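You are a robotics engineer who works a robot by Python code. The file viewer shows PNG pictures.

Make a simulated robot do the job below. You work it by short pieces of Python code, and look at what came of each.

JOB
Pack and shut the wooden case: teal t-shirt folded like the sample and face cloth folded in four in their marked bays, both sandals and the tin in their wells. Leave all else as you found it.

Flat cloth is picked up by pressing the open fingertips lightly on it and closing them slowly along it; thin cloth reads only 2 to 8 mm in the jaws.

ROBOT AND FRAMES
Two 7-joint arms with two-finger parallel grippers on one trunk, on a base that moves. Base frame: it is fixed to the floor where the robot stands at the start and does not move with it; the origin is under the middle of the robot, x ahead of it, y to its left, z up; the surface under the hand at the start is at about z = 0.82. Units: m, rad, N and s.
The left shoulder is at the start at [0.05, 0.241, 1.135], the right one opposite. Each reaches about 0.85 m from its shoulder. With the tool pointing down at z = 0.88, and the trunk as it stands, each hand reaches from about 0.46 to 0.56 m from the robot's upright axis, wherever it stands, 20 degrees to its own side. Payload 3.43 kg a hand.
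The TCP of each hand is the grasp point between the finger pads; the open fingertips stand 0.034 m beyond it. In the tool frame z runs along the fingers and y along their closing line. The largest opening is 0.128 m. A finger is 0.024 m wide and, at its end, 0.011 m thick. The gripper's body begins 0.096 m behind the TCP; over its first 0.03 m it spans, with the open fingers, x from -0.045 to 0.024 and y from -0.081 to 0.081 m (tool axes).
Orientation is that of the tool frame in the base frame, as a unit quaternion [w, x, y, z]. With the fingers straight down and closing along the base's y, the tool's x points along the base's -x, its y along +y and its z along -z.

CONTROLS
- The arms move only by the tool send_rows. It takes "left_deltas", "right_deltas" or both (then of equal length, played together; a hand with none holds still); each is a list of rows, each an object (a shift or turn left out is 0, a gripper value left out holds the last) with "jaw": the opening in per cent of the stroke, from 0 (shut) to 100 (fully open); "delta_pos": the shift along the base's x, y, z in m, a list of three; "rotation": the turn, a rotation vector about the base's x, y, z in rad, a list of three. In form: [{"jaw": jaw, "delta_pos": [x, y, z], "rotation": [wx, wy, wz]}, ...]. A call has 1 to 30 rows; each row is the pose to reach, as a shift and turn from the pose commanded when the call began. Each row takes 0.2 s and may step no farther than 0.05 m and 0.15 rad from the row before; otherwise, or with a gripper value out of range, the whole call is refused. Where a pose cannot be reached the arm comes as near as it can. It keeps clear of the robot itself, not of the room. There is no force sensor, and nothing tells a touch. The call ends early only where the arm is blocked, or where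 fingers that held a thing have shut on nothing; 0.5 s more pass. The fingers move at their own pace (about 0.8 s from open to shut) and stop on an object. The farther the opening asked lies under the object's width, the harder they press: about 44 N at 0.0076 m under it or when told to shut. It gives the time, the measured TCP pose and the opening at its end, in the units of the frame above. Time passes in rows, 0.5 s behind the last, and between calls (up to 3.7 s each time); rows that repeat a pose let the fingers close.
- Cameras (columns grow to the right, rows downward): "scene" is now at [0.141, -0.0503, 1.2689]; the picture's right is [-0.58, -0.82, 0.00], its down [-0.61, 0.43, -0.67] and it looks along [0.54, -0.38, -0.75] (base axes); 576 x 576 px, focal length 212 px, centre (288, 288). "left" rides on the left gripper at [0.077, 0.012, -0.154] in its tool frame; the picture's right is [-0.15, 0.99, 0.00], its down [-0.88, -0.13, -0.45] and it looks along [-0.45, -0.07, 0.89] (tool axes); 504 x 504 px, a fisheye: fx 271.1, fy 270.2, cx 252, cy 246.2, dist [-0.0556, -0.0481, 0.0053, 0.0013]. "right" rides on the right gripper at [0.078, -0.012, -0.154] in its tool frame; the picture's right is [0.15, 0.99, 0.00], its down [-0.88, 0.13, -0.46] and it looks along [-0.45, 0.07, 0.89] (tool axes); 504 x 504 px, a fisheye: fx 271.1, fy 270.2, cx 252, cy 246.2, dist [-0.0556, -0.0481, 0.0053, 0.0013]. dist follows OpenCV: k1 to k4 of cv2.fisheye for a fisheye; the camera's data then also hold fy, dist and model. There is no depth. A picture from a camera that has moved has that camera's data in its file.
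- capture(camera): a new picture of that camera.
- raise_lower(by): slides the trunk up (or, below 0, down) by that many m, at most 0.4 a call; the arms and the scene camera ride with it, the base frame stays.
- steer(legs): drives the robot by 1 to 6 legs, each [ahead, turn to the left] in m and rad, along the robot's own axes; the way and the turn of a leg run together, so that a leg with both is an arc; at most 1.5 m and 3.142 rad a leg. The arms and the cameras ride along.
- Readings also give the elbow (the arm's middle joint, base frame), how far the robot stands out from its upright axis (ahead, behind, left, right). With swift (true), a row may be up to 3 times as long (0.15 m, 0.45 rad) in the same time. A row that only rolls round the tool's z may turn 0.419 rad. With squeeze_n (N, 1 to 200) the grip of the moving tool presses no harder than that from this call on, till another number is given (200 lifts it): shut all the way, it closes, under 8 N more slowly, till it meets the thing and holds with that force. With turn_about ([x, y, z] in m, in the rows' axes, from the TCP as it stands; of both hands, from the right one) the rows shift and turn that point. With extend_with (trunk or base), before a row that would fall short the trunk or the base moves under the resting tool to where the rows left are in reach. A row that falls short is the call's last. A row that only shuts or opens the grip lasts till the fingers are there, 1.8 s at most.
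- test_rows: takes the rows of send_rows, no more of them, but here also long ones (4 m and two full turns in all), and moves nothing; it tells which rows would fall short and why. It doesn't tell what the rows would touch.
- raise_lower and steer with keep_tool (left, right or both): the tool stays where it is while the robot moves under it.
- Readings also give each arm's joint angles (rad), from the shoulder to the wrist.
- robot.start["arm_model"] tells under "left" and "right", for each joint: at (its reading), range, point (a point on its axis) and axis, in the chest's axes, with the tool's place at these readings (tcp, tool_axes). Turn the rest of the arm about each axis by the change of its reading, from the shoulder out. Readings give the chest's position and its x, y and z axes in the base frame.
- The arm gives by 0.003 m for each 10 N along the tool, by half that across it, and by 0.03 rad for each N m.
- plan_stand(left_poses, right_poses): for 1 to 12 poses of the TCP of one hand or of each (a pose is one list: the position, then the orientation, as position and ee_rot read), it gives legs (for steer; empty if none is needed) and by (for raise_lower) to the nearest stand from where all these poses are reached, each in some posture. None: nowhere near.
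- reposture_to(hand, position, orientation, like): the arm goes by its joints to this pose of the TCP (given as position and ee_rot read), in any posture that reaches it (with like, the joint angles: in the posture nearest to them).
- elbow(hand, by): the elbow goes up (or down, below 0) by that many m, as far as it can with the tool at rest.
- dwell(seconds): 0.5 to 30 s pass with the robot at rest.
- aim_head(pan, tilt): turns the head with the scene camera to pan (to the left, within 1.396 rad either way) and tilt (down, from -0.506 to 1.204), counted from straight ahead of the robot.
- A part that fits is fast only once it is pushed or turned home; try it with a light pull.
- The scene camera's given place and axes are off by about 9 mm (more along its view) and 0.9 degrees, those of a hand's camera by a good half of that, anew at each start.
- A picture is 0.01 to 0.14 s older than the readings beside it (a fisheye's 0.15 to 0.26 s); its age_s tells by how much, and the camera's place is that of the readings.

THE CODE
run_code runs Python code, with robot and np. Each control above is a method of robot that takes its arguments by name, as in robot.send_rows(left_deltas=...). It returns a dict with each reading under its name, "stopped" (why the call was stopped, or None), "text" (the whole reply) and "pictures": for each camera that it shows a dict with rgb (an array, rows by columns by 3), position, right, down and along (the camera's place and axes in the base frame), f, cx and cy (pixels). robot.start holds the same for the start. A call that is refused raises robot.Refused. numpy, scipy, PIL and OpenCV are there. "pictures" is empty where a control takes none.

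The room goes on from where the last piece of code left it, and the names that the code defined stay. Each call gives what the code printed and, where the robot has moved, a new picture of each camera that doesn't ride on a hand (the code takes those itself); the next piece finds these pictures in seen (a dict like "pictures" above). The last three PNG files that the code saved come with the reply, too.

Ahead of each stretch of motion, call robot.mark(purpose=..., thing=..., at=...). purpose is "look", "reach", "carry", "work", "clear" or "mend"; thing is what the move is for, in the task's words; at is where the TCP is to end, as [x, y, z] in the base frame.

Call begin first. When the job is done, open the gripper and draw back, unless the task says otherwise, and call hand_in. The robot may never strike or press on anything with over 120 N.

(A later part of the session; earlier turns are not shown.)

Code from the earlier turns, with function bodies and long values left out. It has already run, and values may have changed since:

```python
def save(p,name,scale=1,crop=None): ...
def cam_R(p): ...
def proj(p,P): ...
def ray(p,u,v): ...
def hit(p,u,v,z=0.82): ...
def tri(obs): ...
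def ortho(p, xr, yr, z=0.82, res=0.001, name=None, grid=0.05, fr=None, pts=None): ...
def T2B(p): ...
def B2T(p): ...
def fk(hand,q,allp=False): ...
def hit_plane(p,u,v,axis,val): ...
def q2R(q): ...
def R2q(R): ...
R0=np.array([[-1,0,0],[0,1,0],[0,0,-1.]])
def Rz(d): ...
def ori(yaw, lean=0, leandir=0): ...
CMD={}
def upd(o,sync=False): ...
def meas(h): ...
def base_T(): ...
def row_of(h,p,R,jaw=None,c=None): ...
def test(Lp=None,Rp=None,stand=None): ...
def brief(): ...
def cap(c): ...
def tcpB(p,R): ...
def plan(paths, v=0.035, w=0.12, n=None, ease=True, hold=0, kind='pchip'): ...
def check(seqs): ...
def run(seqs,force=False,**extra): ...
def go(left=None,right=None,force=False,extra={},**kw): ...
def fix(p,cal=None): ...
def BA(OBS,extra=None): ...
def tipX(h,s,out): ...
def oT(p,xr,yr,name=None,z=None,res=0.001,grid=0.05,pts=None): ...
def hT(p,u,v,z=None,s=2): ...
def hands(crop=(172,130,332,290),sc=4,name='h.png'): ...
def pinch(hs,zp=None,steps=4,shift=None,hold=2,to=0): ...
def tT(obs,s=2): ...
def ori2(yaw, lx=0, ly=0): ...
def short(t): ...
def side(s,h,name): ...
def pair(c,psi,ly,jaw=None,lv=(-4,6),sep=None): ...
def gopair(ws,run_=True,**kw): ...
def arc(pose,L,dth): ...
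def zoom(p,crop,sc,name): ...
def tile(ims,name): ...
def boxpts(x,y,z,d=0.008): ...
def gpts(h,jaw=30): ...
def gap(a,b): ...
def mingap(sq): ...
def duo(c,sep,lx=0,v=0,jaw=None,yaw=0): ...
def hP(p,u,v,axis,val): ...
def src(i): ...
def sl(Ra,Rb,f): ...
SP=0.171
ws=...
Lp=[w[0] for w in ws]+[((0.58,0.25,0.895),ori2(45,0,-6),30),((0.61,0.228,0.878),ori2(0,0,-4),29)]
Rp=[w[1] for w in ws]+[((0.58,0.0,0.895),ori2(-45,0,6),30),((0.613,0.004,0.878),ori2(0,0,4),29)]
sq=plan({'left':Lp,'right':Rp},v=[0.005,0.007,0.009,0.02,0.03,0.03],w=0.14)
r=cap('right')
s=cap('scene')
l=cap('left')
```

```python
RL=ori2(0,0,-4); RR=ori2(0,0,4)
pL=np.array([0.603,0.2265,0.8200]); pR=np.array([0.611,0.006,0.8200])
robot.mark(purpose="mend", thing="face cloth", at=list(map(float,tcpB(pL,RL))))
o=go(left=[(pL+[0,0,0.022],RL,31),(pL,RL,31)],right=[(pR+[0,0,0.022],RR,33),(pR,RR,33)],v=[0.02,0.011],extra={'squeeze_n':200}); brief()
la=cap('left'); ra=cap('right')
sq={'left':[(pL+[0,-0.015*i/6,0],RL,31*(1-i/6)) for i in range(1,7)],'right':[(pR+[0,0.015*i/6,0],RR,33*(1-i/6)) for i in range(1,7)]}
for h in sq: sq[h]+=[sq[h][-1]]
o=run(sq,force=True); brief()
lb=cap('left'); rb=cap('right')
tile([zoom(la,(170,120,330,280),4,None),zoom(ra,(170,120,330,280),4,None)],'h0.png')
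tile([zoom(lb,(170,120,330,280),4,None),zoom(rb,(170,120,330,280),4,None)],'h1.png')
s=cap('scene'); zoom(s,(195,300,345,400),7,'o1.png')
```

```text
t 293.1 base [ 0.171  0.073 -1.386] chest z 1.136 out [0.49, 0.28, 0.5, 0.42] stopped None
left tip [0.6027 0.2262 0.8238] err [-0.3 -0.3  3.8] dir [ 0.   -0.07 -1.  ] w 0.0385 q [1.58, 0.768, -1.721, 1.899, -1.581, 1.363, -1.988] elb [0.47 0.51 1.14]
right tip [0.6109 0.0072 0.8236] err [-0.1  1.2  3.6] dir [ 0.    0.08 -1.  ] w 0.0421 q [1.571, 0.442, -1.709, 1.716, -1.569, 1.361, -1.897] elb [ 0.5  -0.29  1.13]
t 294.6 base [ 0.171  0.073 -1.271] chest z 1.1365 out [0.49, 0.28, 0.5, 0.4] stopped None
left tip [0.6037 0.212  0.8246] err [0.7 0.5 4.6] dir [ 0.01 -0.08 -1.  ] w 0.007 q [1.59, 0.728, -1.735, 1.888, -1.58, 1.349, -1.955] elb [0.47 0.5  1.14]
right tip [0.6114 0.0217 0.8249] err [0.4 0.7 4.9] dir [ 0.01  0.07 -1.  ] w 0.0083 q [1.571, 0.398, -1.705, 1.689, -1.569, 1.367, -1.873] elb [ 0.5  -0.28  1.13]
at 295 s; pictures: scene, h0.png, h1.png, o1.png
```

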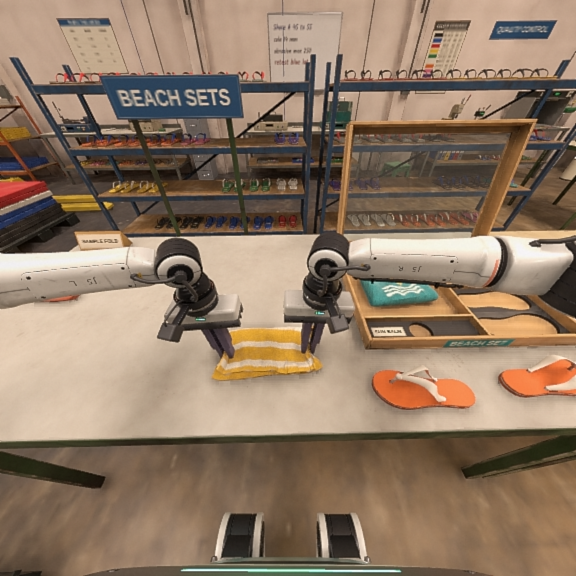

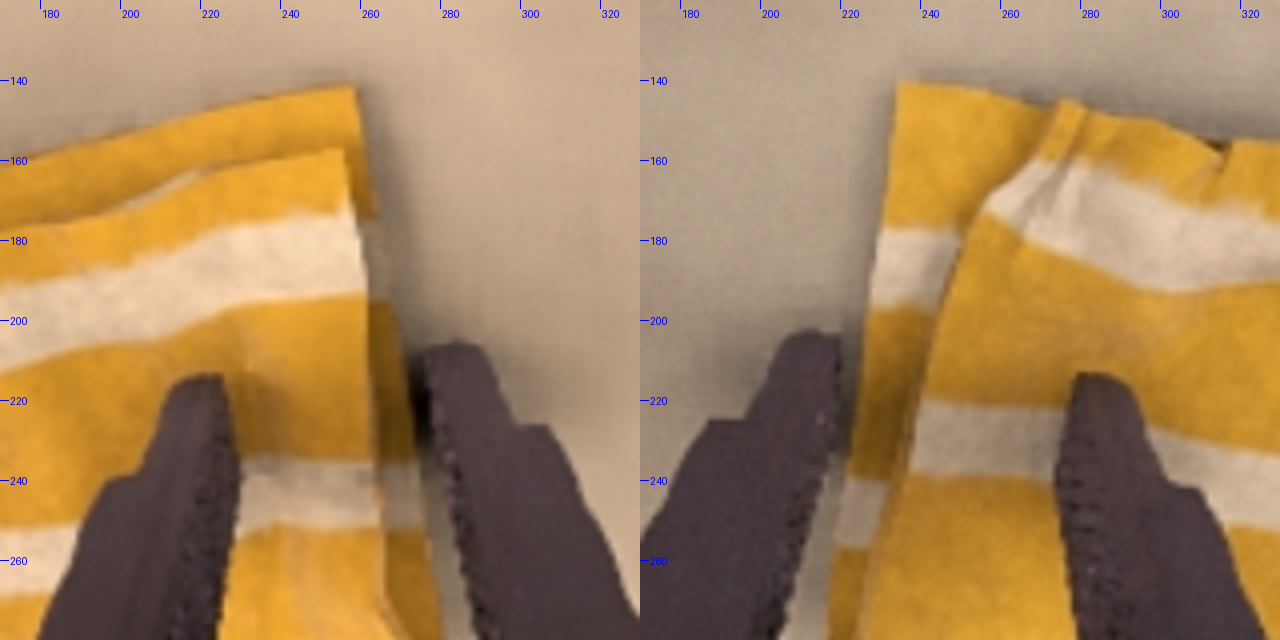

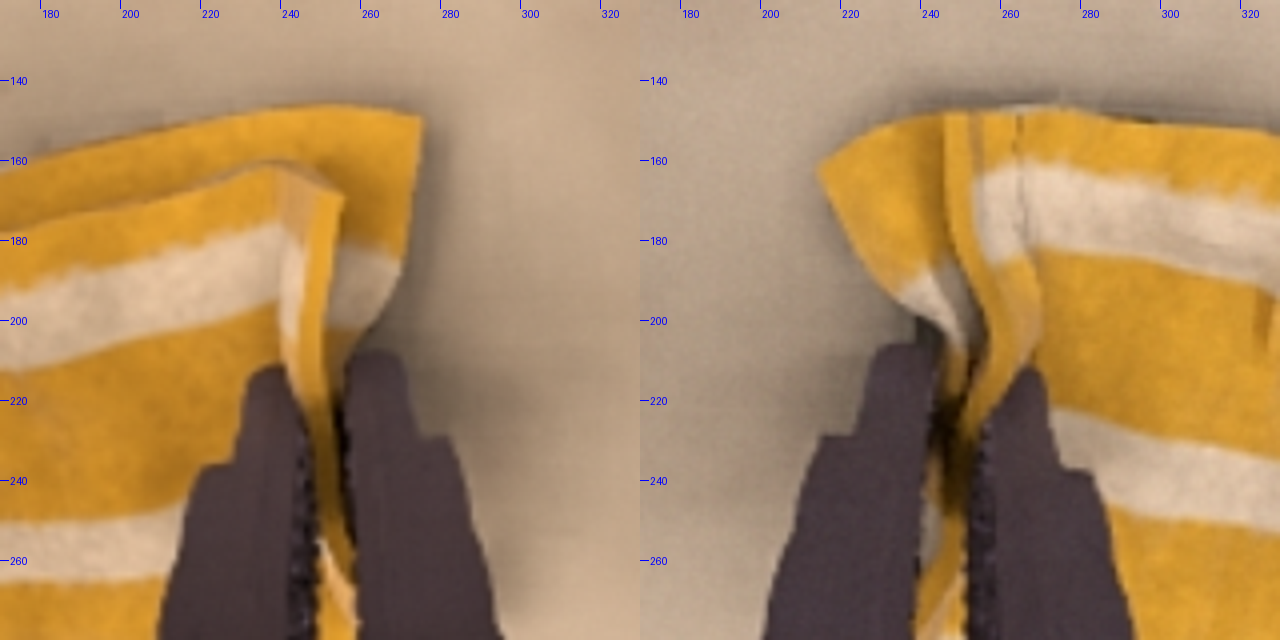

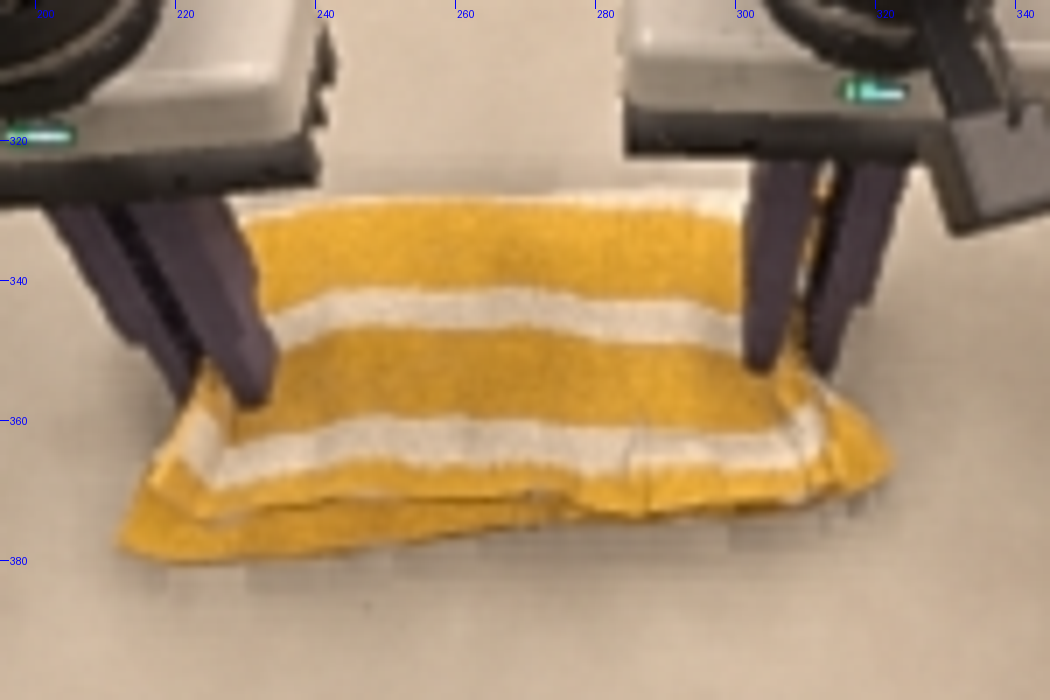

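```python
robot.mark(purpose="mend", thing="face cloth", at=list(map(float,tcpB((0.607,0.21,0.895),RL))))
o=go(left=[((0.604,0.212,0.85),RL,0),((0.607,0.209,0.895),ori2(0,3,-6),0)],right=[((0.611,0.021,0.85),RR,0),((0.613,0.017,0.895),ori2(0,3,6),0)],v=[0.012,0.018]); brief()
lb=cap('left'); rb=cap('right')
tile([zoom(lb,(60,100,330,300),3,None),zoom(rb,(170,100,440,300),3,None)],'h1.png')
s=cap('scene'); zoom(s,(185,290,345,400),6,'o1.png')
```

```text
t 296.4 base [ 0.171  0.073 -1.386] chest z 1.1356 out [0.48, 0.28, 0.5, 0.42] stopped None
left tip [0.6073 0.209  0.896 ] err [ 0.3 -0.   1. ] dir [ 0.05 -0.11 -0.99] w 0.0067 q [1.702, 0.764, -1.637, 1.937, -1.482, 1.442, -1.944] elb [0.46 0.51 1.16]
right tip [0.613  0.0172 0.8959] err [0.  0.2 0.9] dir [ 0.05  0.1  -0.99] w 0.0072 q [1.698, 0.457, -1.635, 1.768, -1.48, 1.426, -1.857] elb [ 0.49 -0.29  1.17]
at 297 s; pictures: scene, h1.png, o1.png
```

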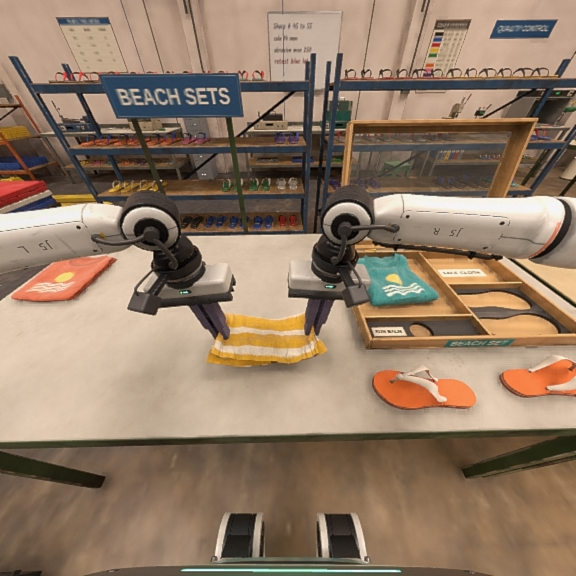

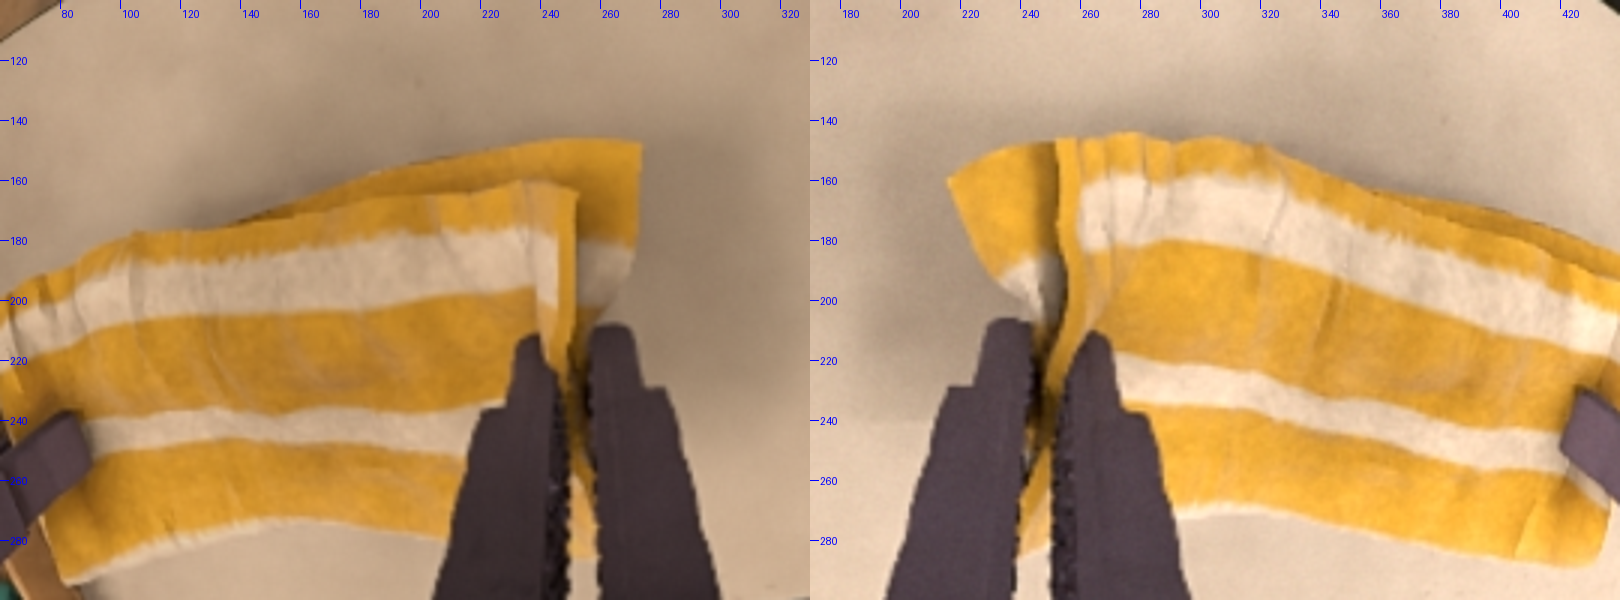

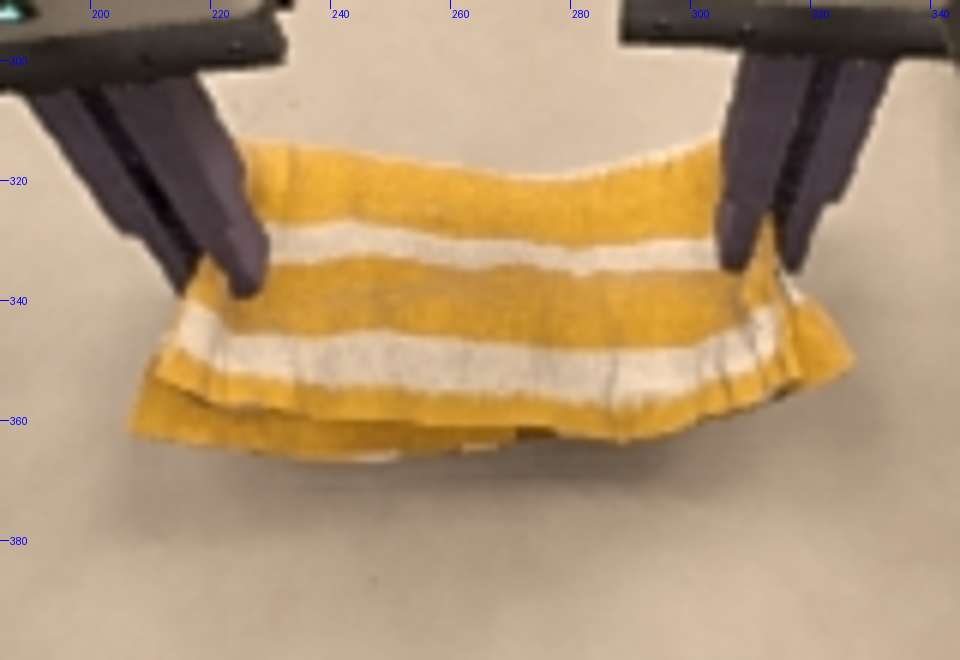

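```python
for st in [(0.225,-0.41,0),(0.21,-0.40,0),(0.24,-0.42,0)]:
    Lp=[((st[0]+0.45,st[1]+0.12,0.98),ori2(0,5,-6)),((0.80,-0.42,0.95),ori2(0,15,-10)),((0.89,-0.47,0.90),ori2(0,18,-14)),((0.89,-0.47,0.838),ori2(0,18,-14)),((0.87,-0.43,0.93),ori2(0,18,-14))]
    Rp=[((st[0]+0.45,st[1]-0.07,0.98),ori2(0,5,6)),((0.80,-0.61,0.95),ori2(0,12,6)),((0.89,-0.66,0.91),ori2(0,12,6)),((0.89,-0.655,0.88),ori2(0,12,6)),((0.89,-0.64,0.89),ori2(0,12,6))]
    print(st,short(test(Lp,Rp,stand=st)['text'])[:300])
    Rp2=Rp+[((0.89,-0.57,0.925),ori2(0,12,0)),((0.89,-0.47,0.85),ori2(0,14,-10))]
    print('  ',short(test(None,Rp2,stand=st)['text'])[:300])
```

```text
(0.225, -0.41, 0) OK
   OK
(0.21, -0.4, 0) OK
   OK
(0.24, -0.42, 0) OK
   OK
at 297 s; pictures: scene
```

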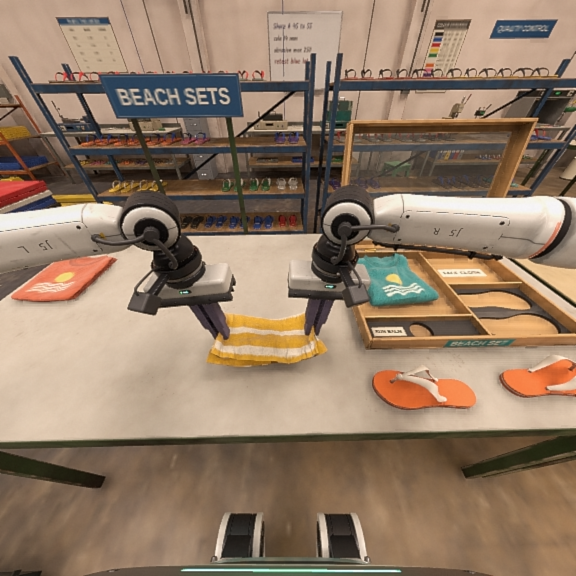

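```python
robot.mark(purpose="carry", thing="face cloth", at=list(map(float,tcpB((0.70,-0.36,0.98),R0))))
o=go(left=[((0.615,0.195,0.945),ori2(0,5,-7),0),((0.645,0.14,0.98),ori2(0,8,-8),0)],right=[((0.619,0.003,0.945),ori2(0,5,6),0),((0.647,-0.052,0.98),ori2(0,8,6),0)],v=0.025,kind='cubic')
b=base_T(); t1=-90-b[2]; p1=arc(b,-0.05,t1); Rr=0.223-p1[0]; L2=p1[1]-(-0.41+Rr)
p2=arc(p1,L2,0); p3=arc(p2,Rr*np.pi/2,90); print(np.round(p1,3),np.round(p2,3),np.round(p3,3))
o=robot.steer(legs=[[-0.05,float(np.radians(t1))],[float(L2),0],[float(Rr*np.pi/2),float(np.pi/2)]]); upd(o,True); brief()
r=cap('right'); s=cap('scene'); l=cap('left'); s36,r36,l36=s,r,l
save(s,'s.png',2); tile([zoom(l,(0,0,504,350),2,None),zoom(r,(0,0,504,350),2,None)],'h.png')
oT(s,(0.42,1.05),(-0.76,-0.06),'o1.png',res=0.0007,z=0.84,grid=0.02)
```

```text
[  0.139   0.105 -90.   ] [  0.139  -0.326 -90.   ] [ 0.223 -0.41   0.   ]
t 308.9 base [ 0.231 -0.418  0.39 ] chest z 1.1353 out [0.51, 0.28, 0.44, 0.47] stopped None
left tip [ 0.7055 -0.3376  0.9798] err [0. 0. 0.] dir [ 0.14 -0.13 -0.98] w 0.0065 q [1.833, 0.548, -1.553, 1.751, -1.41, 1.503, -1.89] elb [ 0.54 -0.03  1.21]
right tip [ 0.7134 -0.5291  0.98  ] err [0. 0. 0.] dir [ 0.14  0.11 -0.98] w 0.007 q [1.819, 0.625, -1.538, 1.751, -1.419, 1.553, -2.019] elb [ 0.54 -0.82  1.2 ]
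at 309 s; pictures: scene, s.png, o1.png
```

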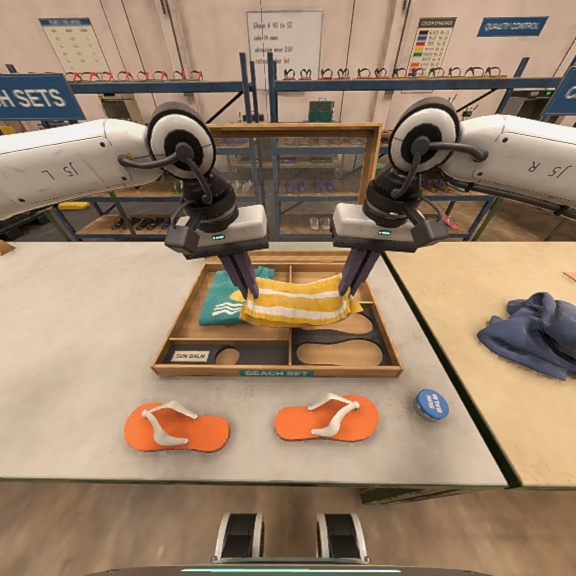

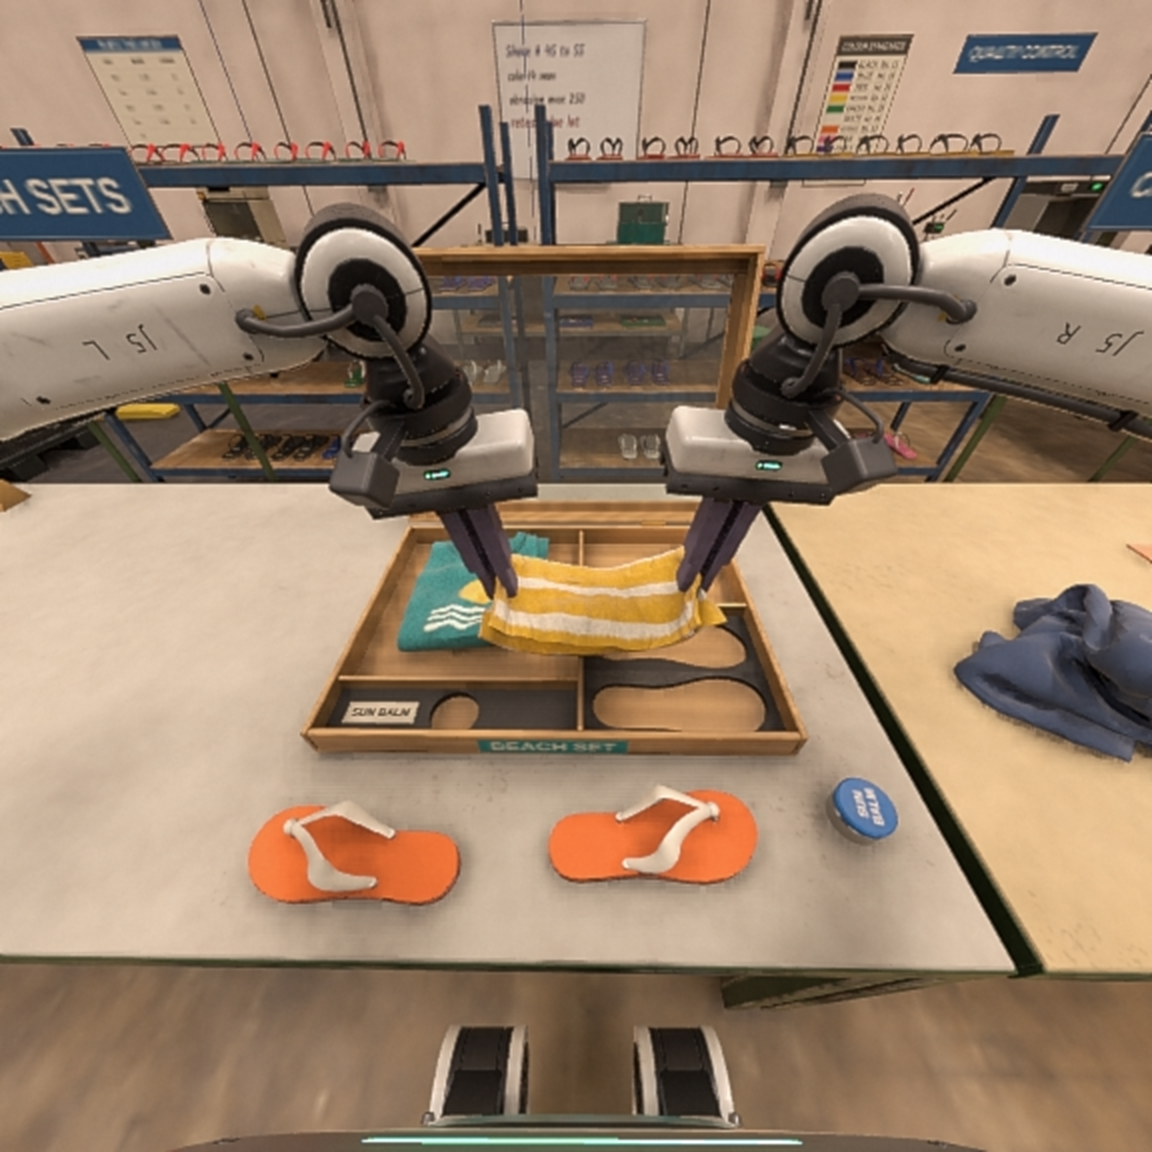

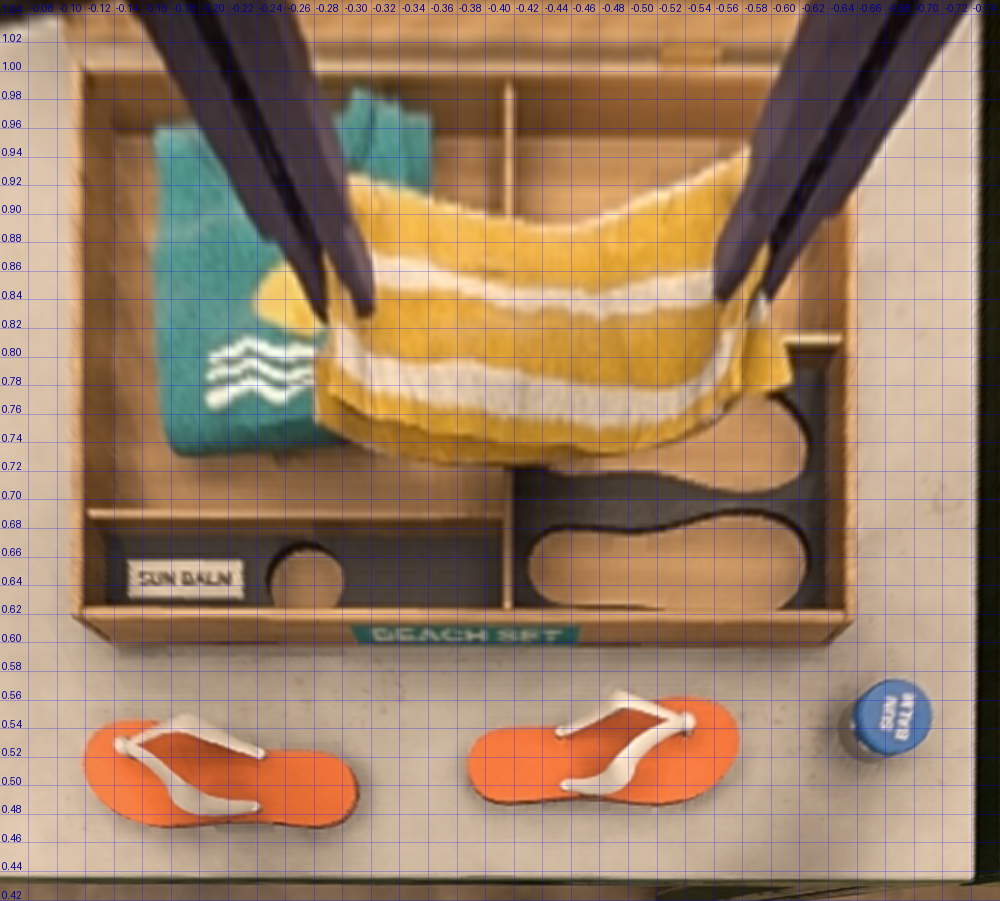

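```python
X=0.893
Lp=[((0.80,-0.41,0.965),ori2(0,10,-10),0),((0.885,-0.470,0.925),ori2(0,12,-14),0),((X,-0.476,0.875),ori2(0,12,-17),0),((X,-0.476,0.840),ori2(0,12,-20),0),((X,-0.476,0.839),ori2(0,12,-22),0)]
Rp=[((0.805,-0.601,0.97),ori2(0,8,6),0),((0.887,-0.660,0.94),ori2(0,8,6),0),((X,-0.659,0.912),ori2(0,8,6),0),((X,-0.648,0.895),ori2(0,8,8),0),((X,-0.595,0.928),ori2(0,8,10),0)]
sq=plan({'left':Lp,'right':Rp},v=[0.03,0.028,0.018,0.013,0.018]); print(len(sq['left']),mingap(sq),max(np.linalg.norm(a[0]-b[0]) for a,b in zip(sq['left'],sq['right'])))
if mingap(sq)>0.015:
    robot.mark(purpose="carry", thing="face cloth", at=list(map(float,tcpB(*Lp[-1][:2]))))
    o=run(sq); brief()
r=cap('right'); s=cap('scene'); l=cap('left')
zoom(s,(260,215,400,325),7,'s.png'); tile([zoom(l,(100,100,330,310),4,None),zoom(r,(170,100,400,310),4,None)],'h.png')
oT(l,(0.78,1.0),(-0.67,-0.39),'a.png',z=0.835,res=0.0003,grid=0.02)
```

```text
19 0.060903641936433994 0.19243770552192
t 313.3 base [ 0.231 -0.418  0.39 ] chest z 1.1353 out [0.69, 0.28, 0.29, 0.4] stopped None
left tip [ 0.8928 -0.4756  0.839 ] err [-0.2  0.4 -0. ] dir [ 0.21 -0.37 -0.91] w 0.0065 q [1.466, -0.056, -1.531, 0.602, -1.48, 1.112, -2.501] elb [ 0.59 -0.21  1.1 ]
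right tip [ 0.8928 -0.5949  0.9276] err [-0.2  0.1 -0.4] dir [ 0.14  0.17 -0.98] w 0.007 q [1.653, 0.374, -1.529, 0.812, -1.473, 1.478, -2.679] elb [ 0.58 -0.75  1.16]
at 313 s; pictures: scene, s.png, h.png, a.png
```

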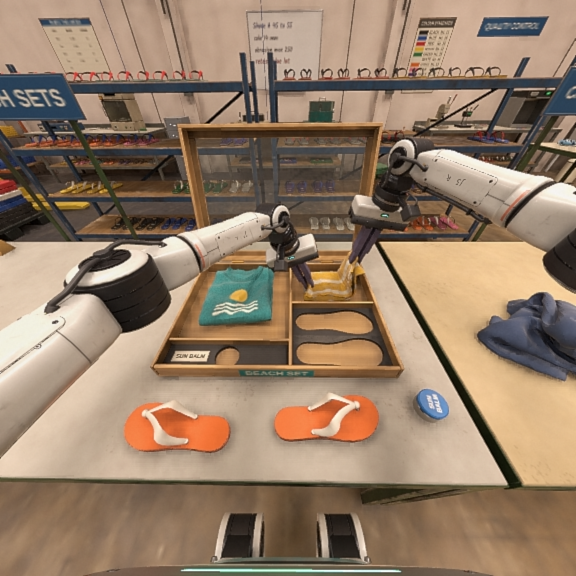

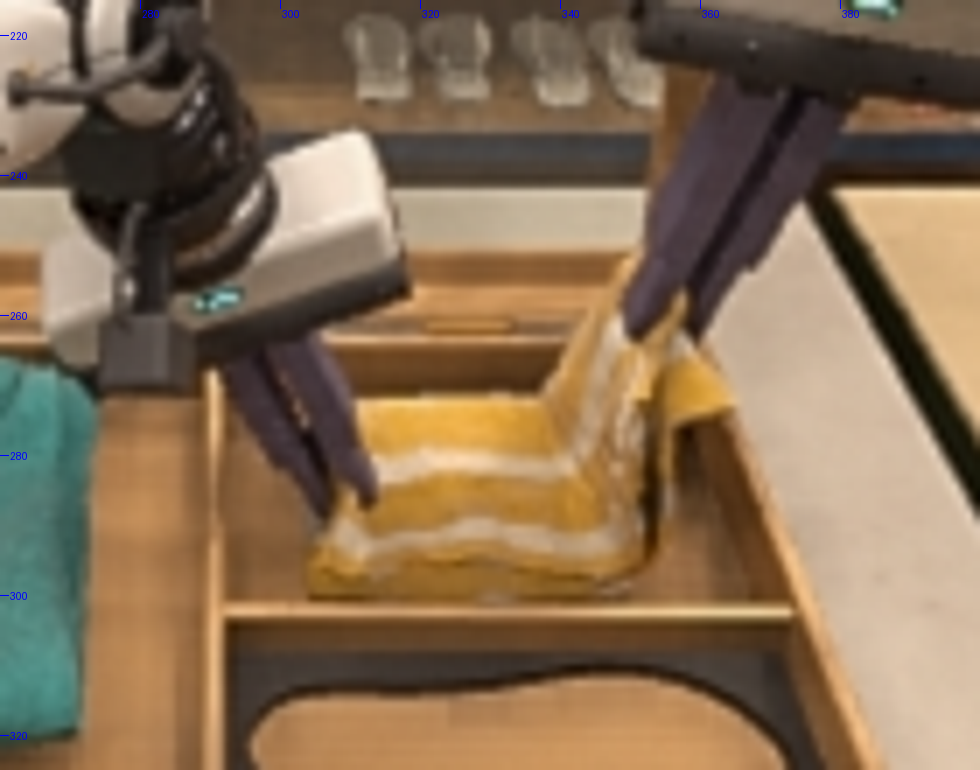

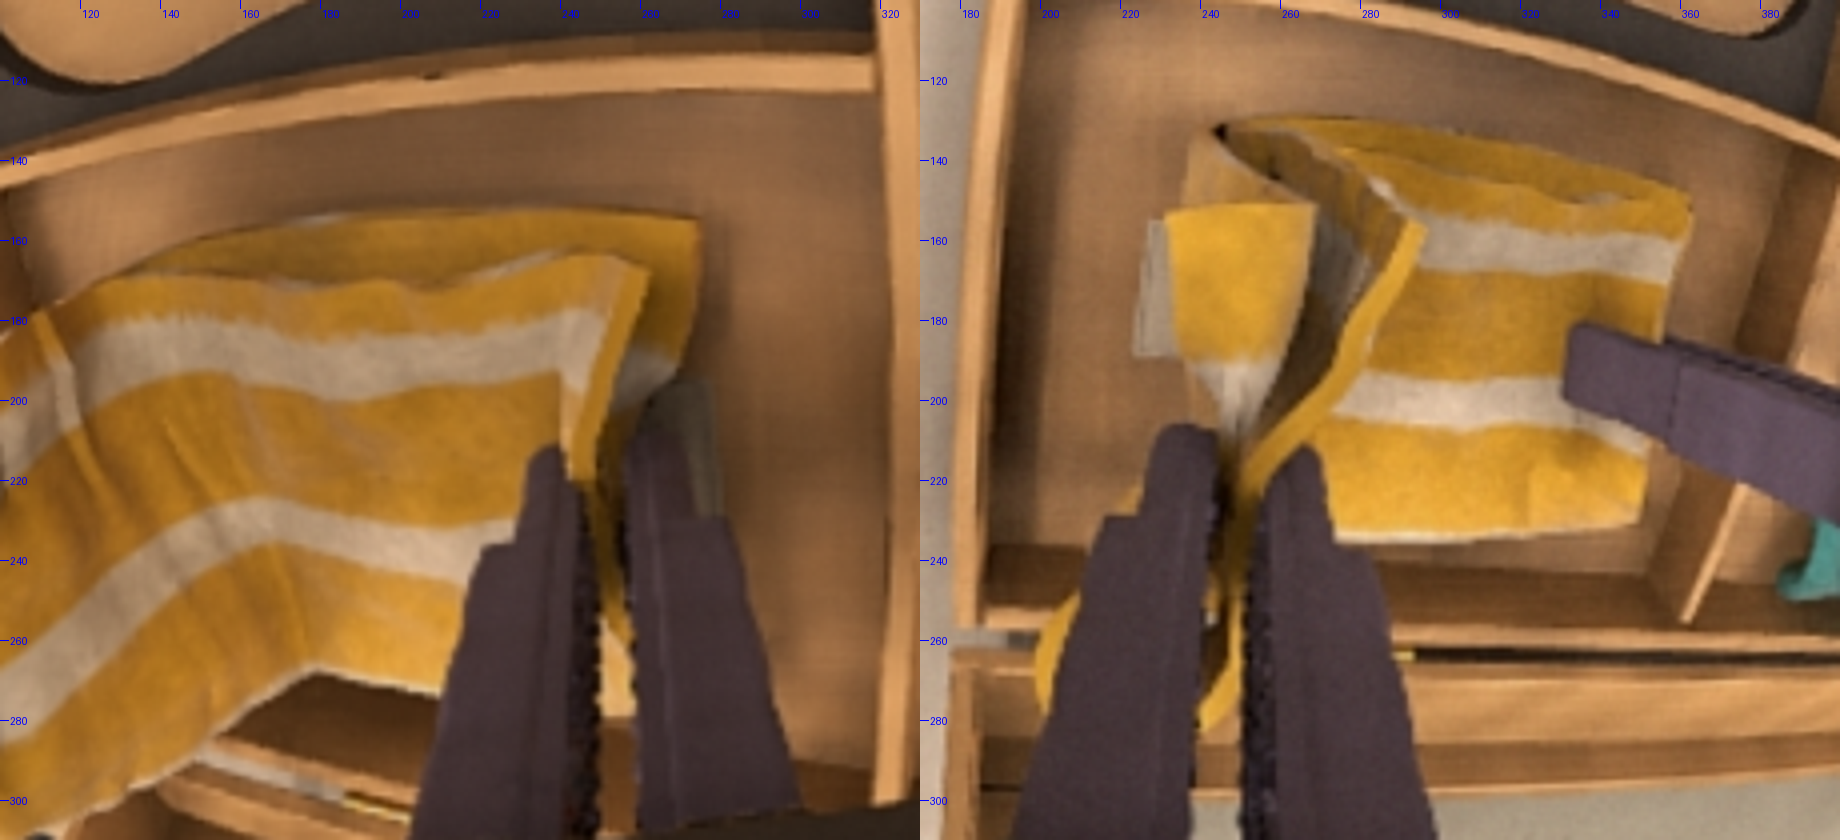

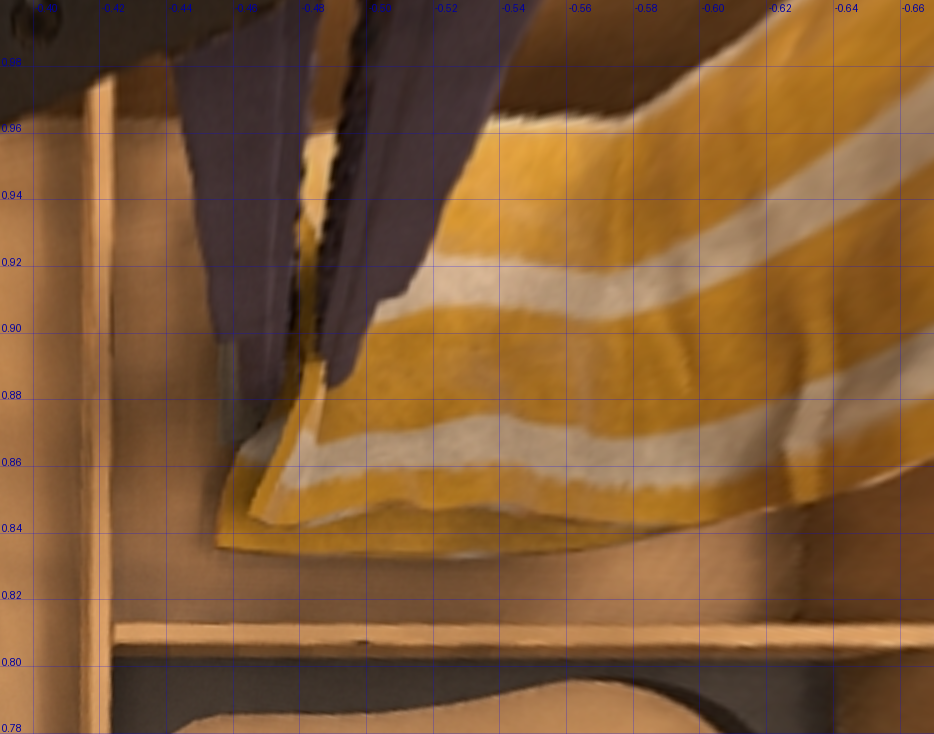

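```python
Rh=CMD['right']
Lp=[((X,-0.476,0.841),ori2(0,12,-22),20),((X,-0.470,0.848),ori2(0,12,-21),22),((X,-0.462,0.862),ori2(0,12,-20),22),((0.87,-0.42,0.92),ori2(8,10,-18),25),((0.70,-0.27,0.97),ori2(50,5,-10),35),((0.56,-0.17,0.96),ori2(90,0,-8),45)]
Rp=[(Rh[0],Rh[1],0)]*3+[((X,-0.585,0.928),ori2(0,8,8),0),((X,-0.565,0.926),ori2(0,9,0),0),((X,-0.548,0.920),ori2(0,9,-7),0)]
sq=plan({'left':Lp,'right':Rp},v=[0.004,0.007,0.012,0.03,0.045,0.045],w=0.14); print(len(sq['left']),mingap(sq))
if mingap(sq)>0.015:
    robot.mark(purpose="work", thing="face cloth", at=list(map(float,tcpB(*Rp[-1][:2]))))
    o=run(sq); brief()
r=cap('right'); s=cap('scene'); l=cap('left'); l37=l; s37=s
zoom(s,(270,225,390,325),8,'s.png'); zoom(r,(170,100,400,310),4,'h.png')
oT(r,(0.78,1.0),(-0.67,-0.39),'a.png',z=0.835,res=0.0003,grid=0.02)
```

```text
19 0.05561766910024998
t 318.2 base [ 0.231 -0.418  0.39 ] chest z 1.1356 out [0.69, 0.28, 0.59, 0.31] stopped None
left tip [ 0.5599 -0.1701  0.9601] err [-0.1 -0.1  0.1] dir [ 0.   -0.14 -0.99] w 0.0567 q [1.894, 1.237, -1.578, 2.255, -1.227, 1.609, -0.531] elb [0.39 0.11 1.17]
right tip [ 0.8934 -0.5476  0.9196] err [ 0.4  0.4 -0.4] dir [ 0.15 -0.12 -0.98] w 0.007 q [1.688, 0.087, -1.669, 0.667, -1.618, 1.55, -2.567] elb [ 0.59 -0.66  1.17]
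at 318 s; pictures: scene, s.png, h.png, a.png
```

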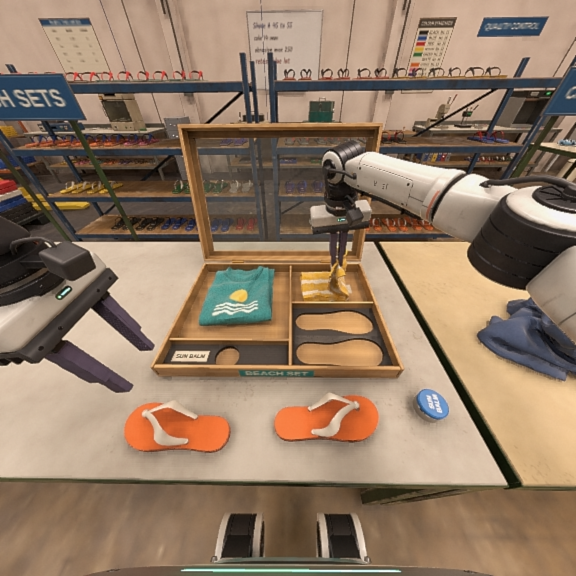

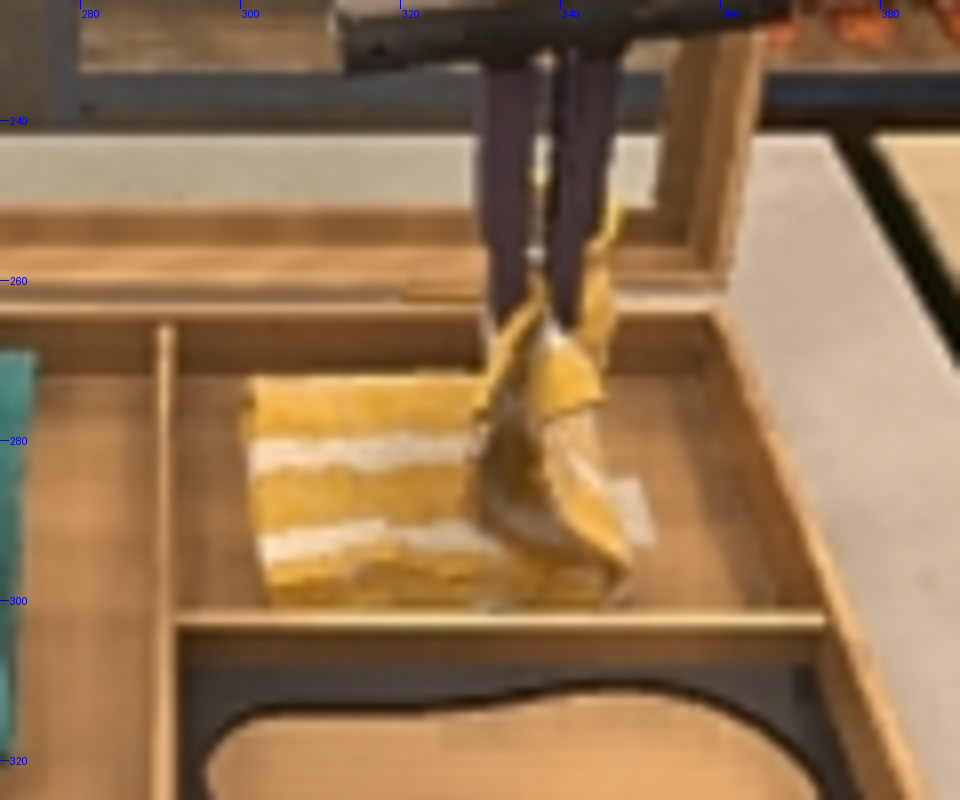

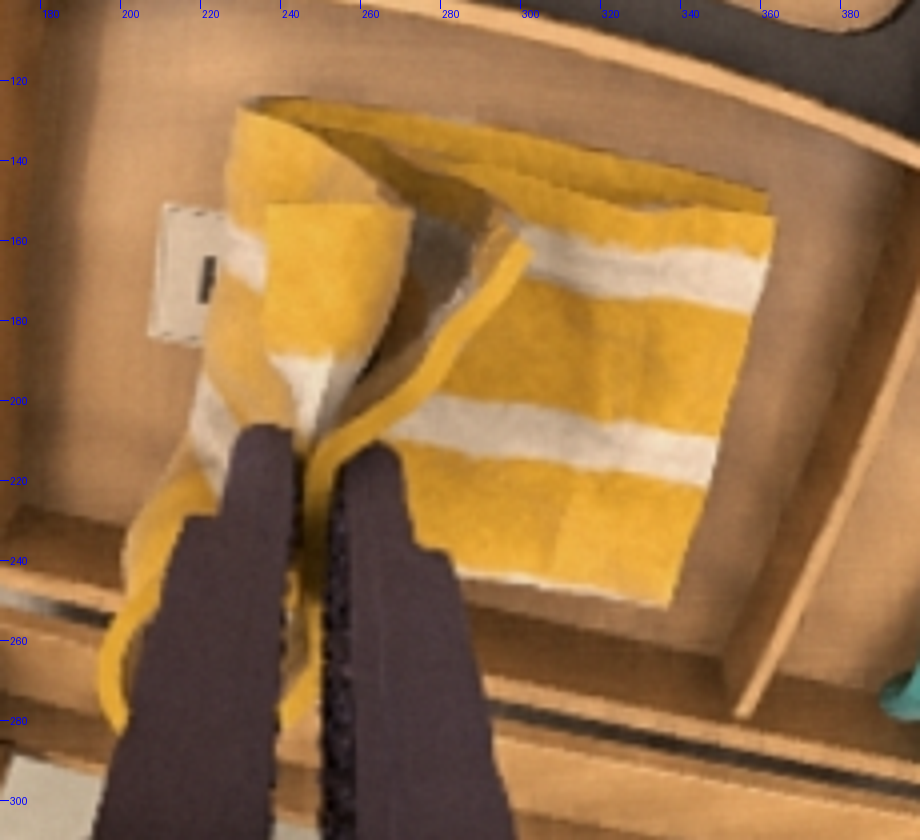

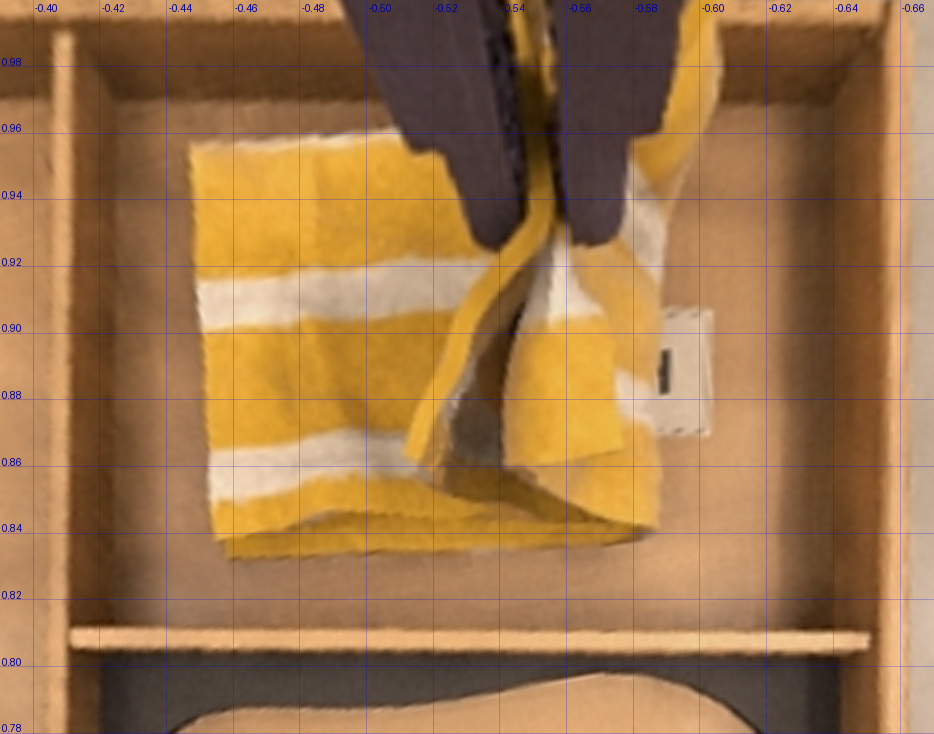

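```python
for lx,ly in [(12,-16),(14,-18),(15,-22),(18,-25)]:
    Rp=[((0.894,-0.512,0.895),ori2(1,(9+lx)/2,(-7+ly)/2),0),((0.895,-0.484,0.856),ori2(3,lx,ly),0),((0.895,-0.44,0.856),ori2(3,lx,ly+12),0)]
    print(lx,ly,short(check(plan({'right':Rp},v=0.018)))[:150])
```

```text
12 -16 OK
14 -18 OK
15 -22 OK
18 -25 OK
at 318 s; pictures: scene
```

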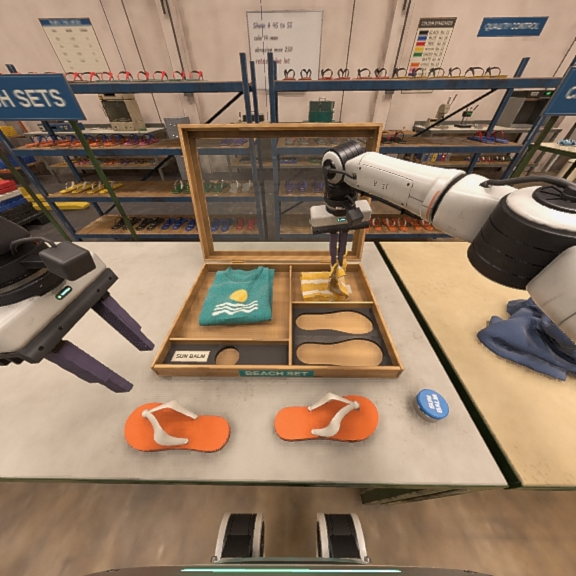

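```python
Rp=[((0.894,-0.512,0.896),ori2(1,12,-15),0),((0.895,-0.484,0.856),ori2(3,15,-22),0)]
robot.mark(purpose="work", thing="face cloth", at=list(map(float,tcpB(*Rp[-1][:2]))))
o=go(right=Rp,v=0.017,kind='cubic'); brief()
r=cap('right'); s=cap('scene')
zoom(s,(270,235,380,320),9,'s.png'); zoom(r,(130,100,330,310),4,'h.png')
oT(r,(0.78,1.0),(-0.67,-0.39),'a.png',z=0.84,res=0.0003,grid=0.02)
```

```text
t 320.2 base [ 0.231 -0.418  0.39 ] chest z 1.1356 out [0.68, 0.28, 0.59, 0.3] stopped None
left tip [ 0.5598 -0.1701  0.9598] err [-0.2 -0.1 -0.2] dir [-0.   -0.14 -0.99] w 0.0567 q [1.892, 1.236, -1.578, 2.253, -1.227, 1.611, -0.534] elb [0.39 0.11 1.17]
right tip [ 0.8946 -0.4834  0.856 ] err [-0.4  0.6 -0. ] dir [ 0.26 -0.36 -0.89] w 0.007 q [1.553, -0.286, -1.843, 0.363, -1.791, 1.484, -2.552] elb [ 0.57 -0.55  1.12]
at 320 s; pictures: scene, s.png, h.png, a.png
```

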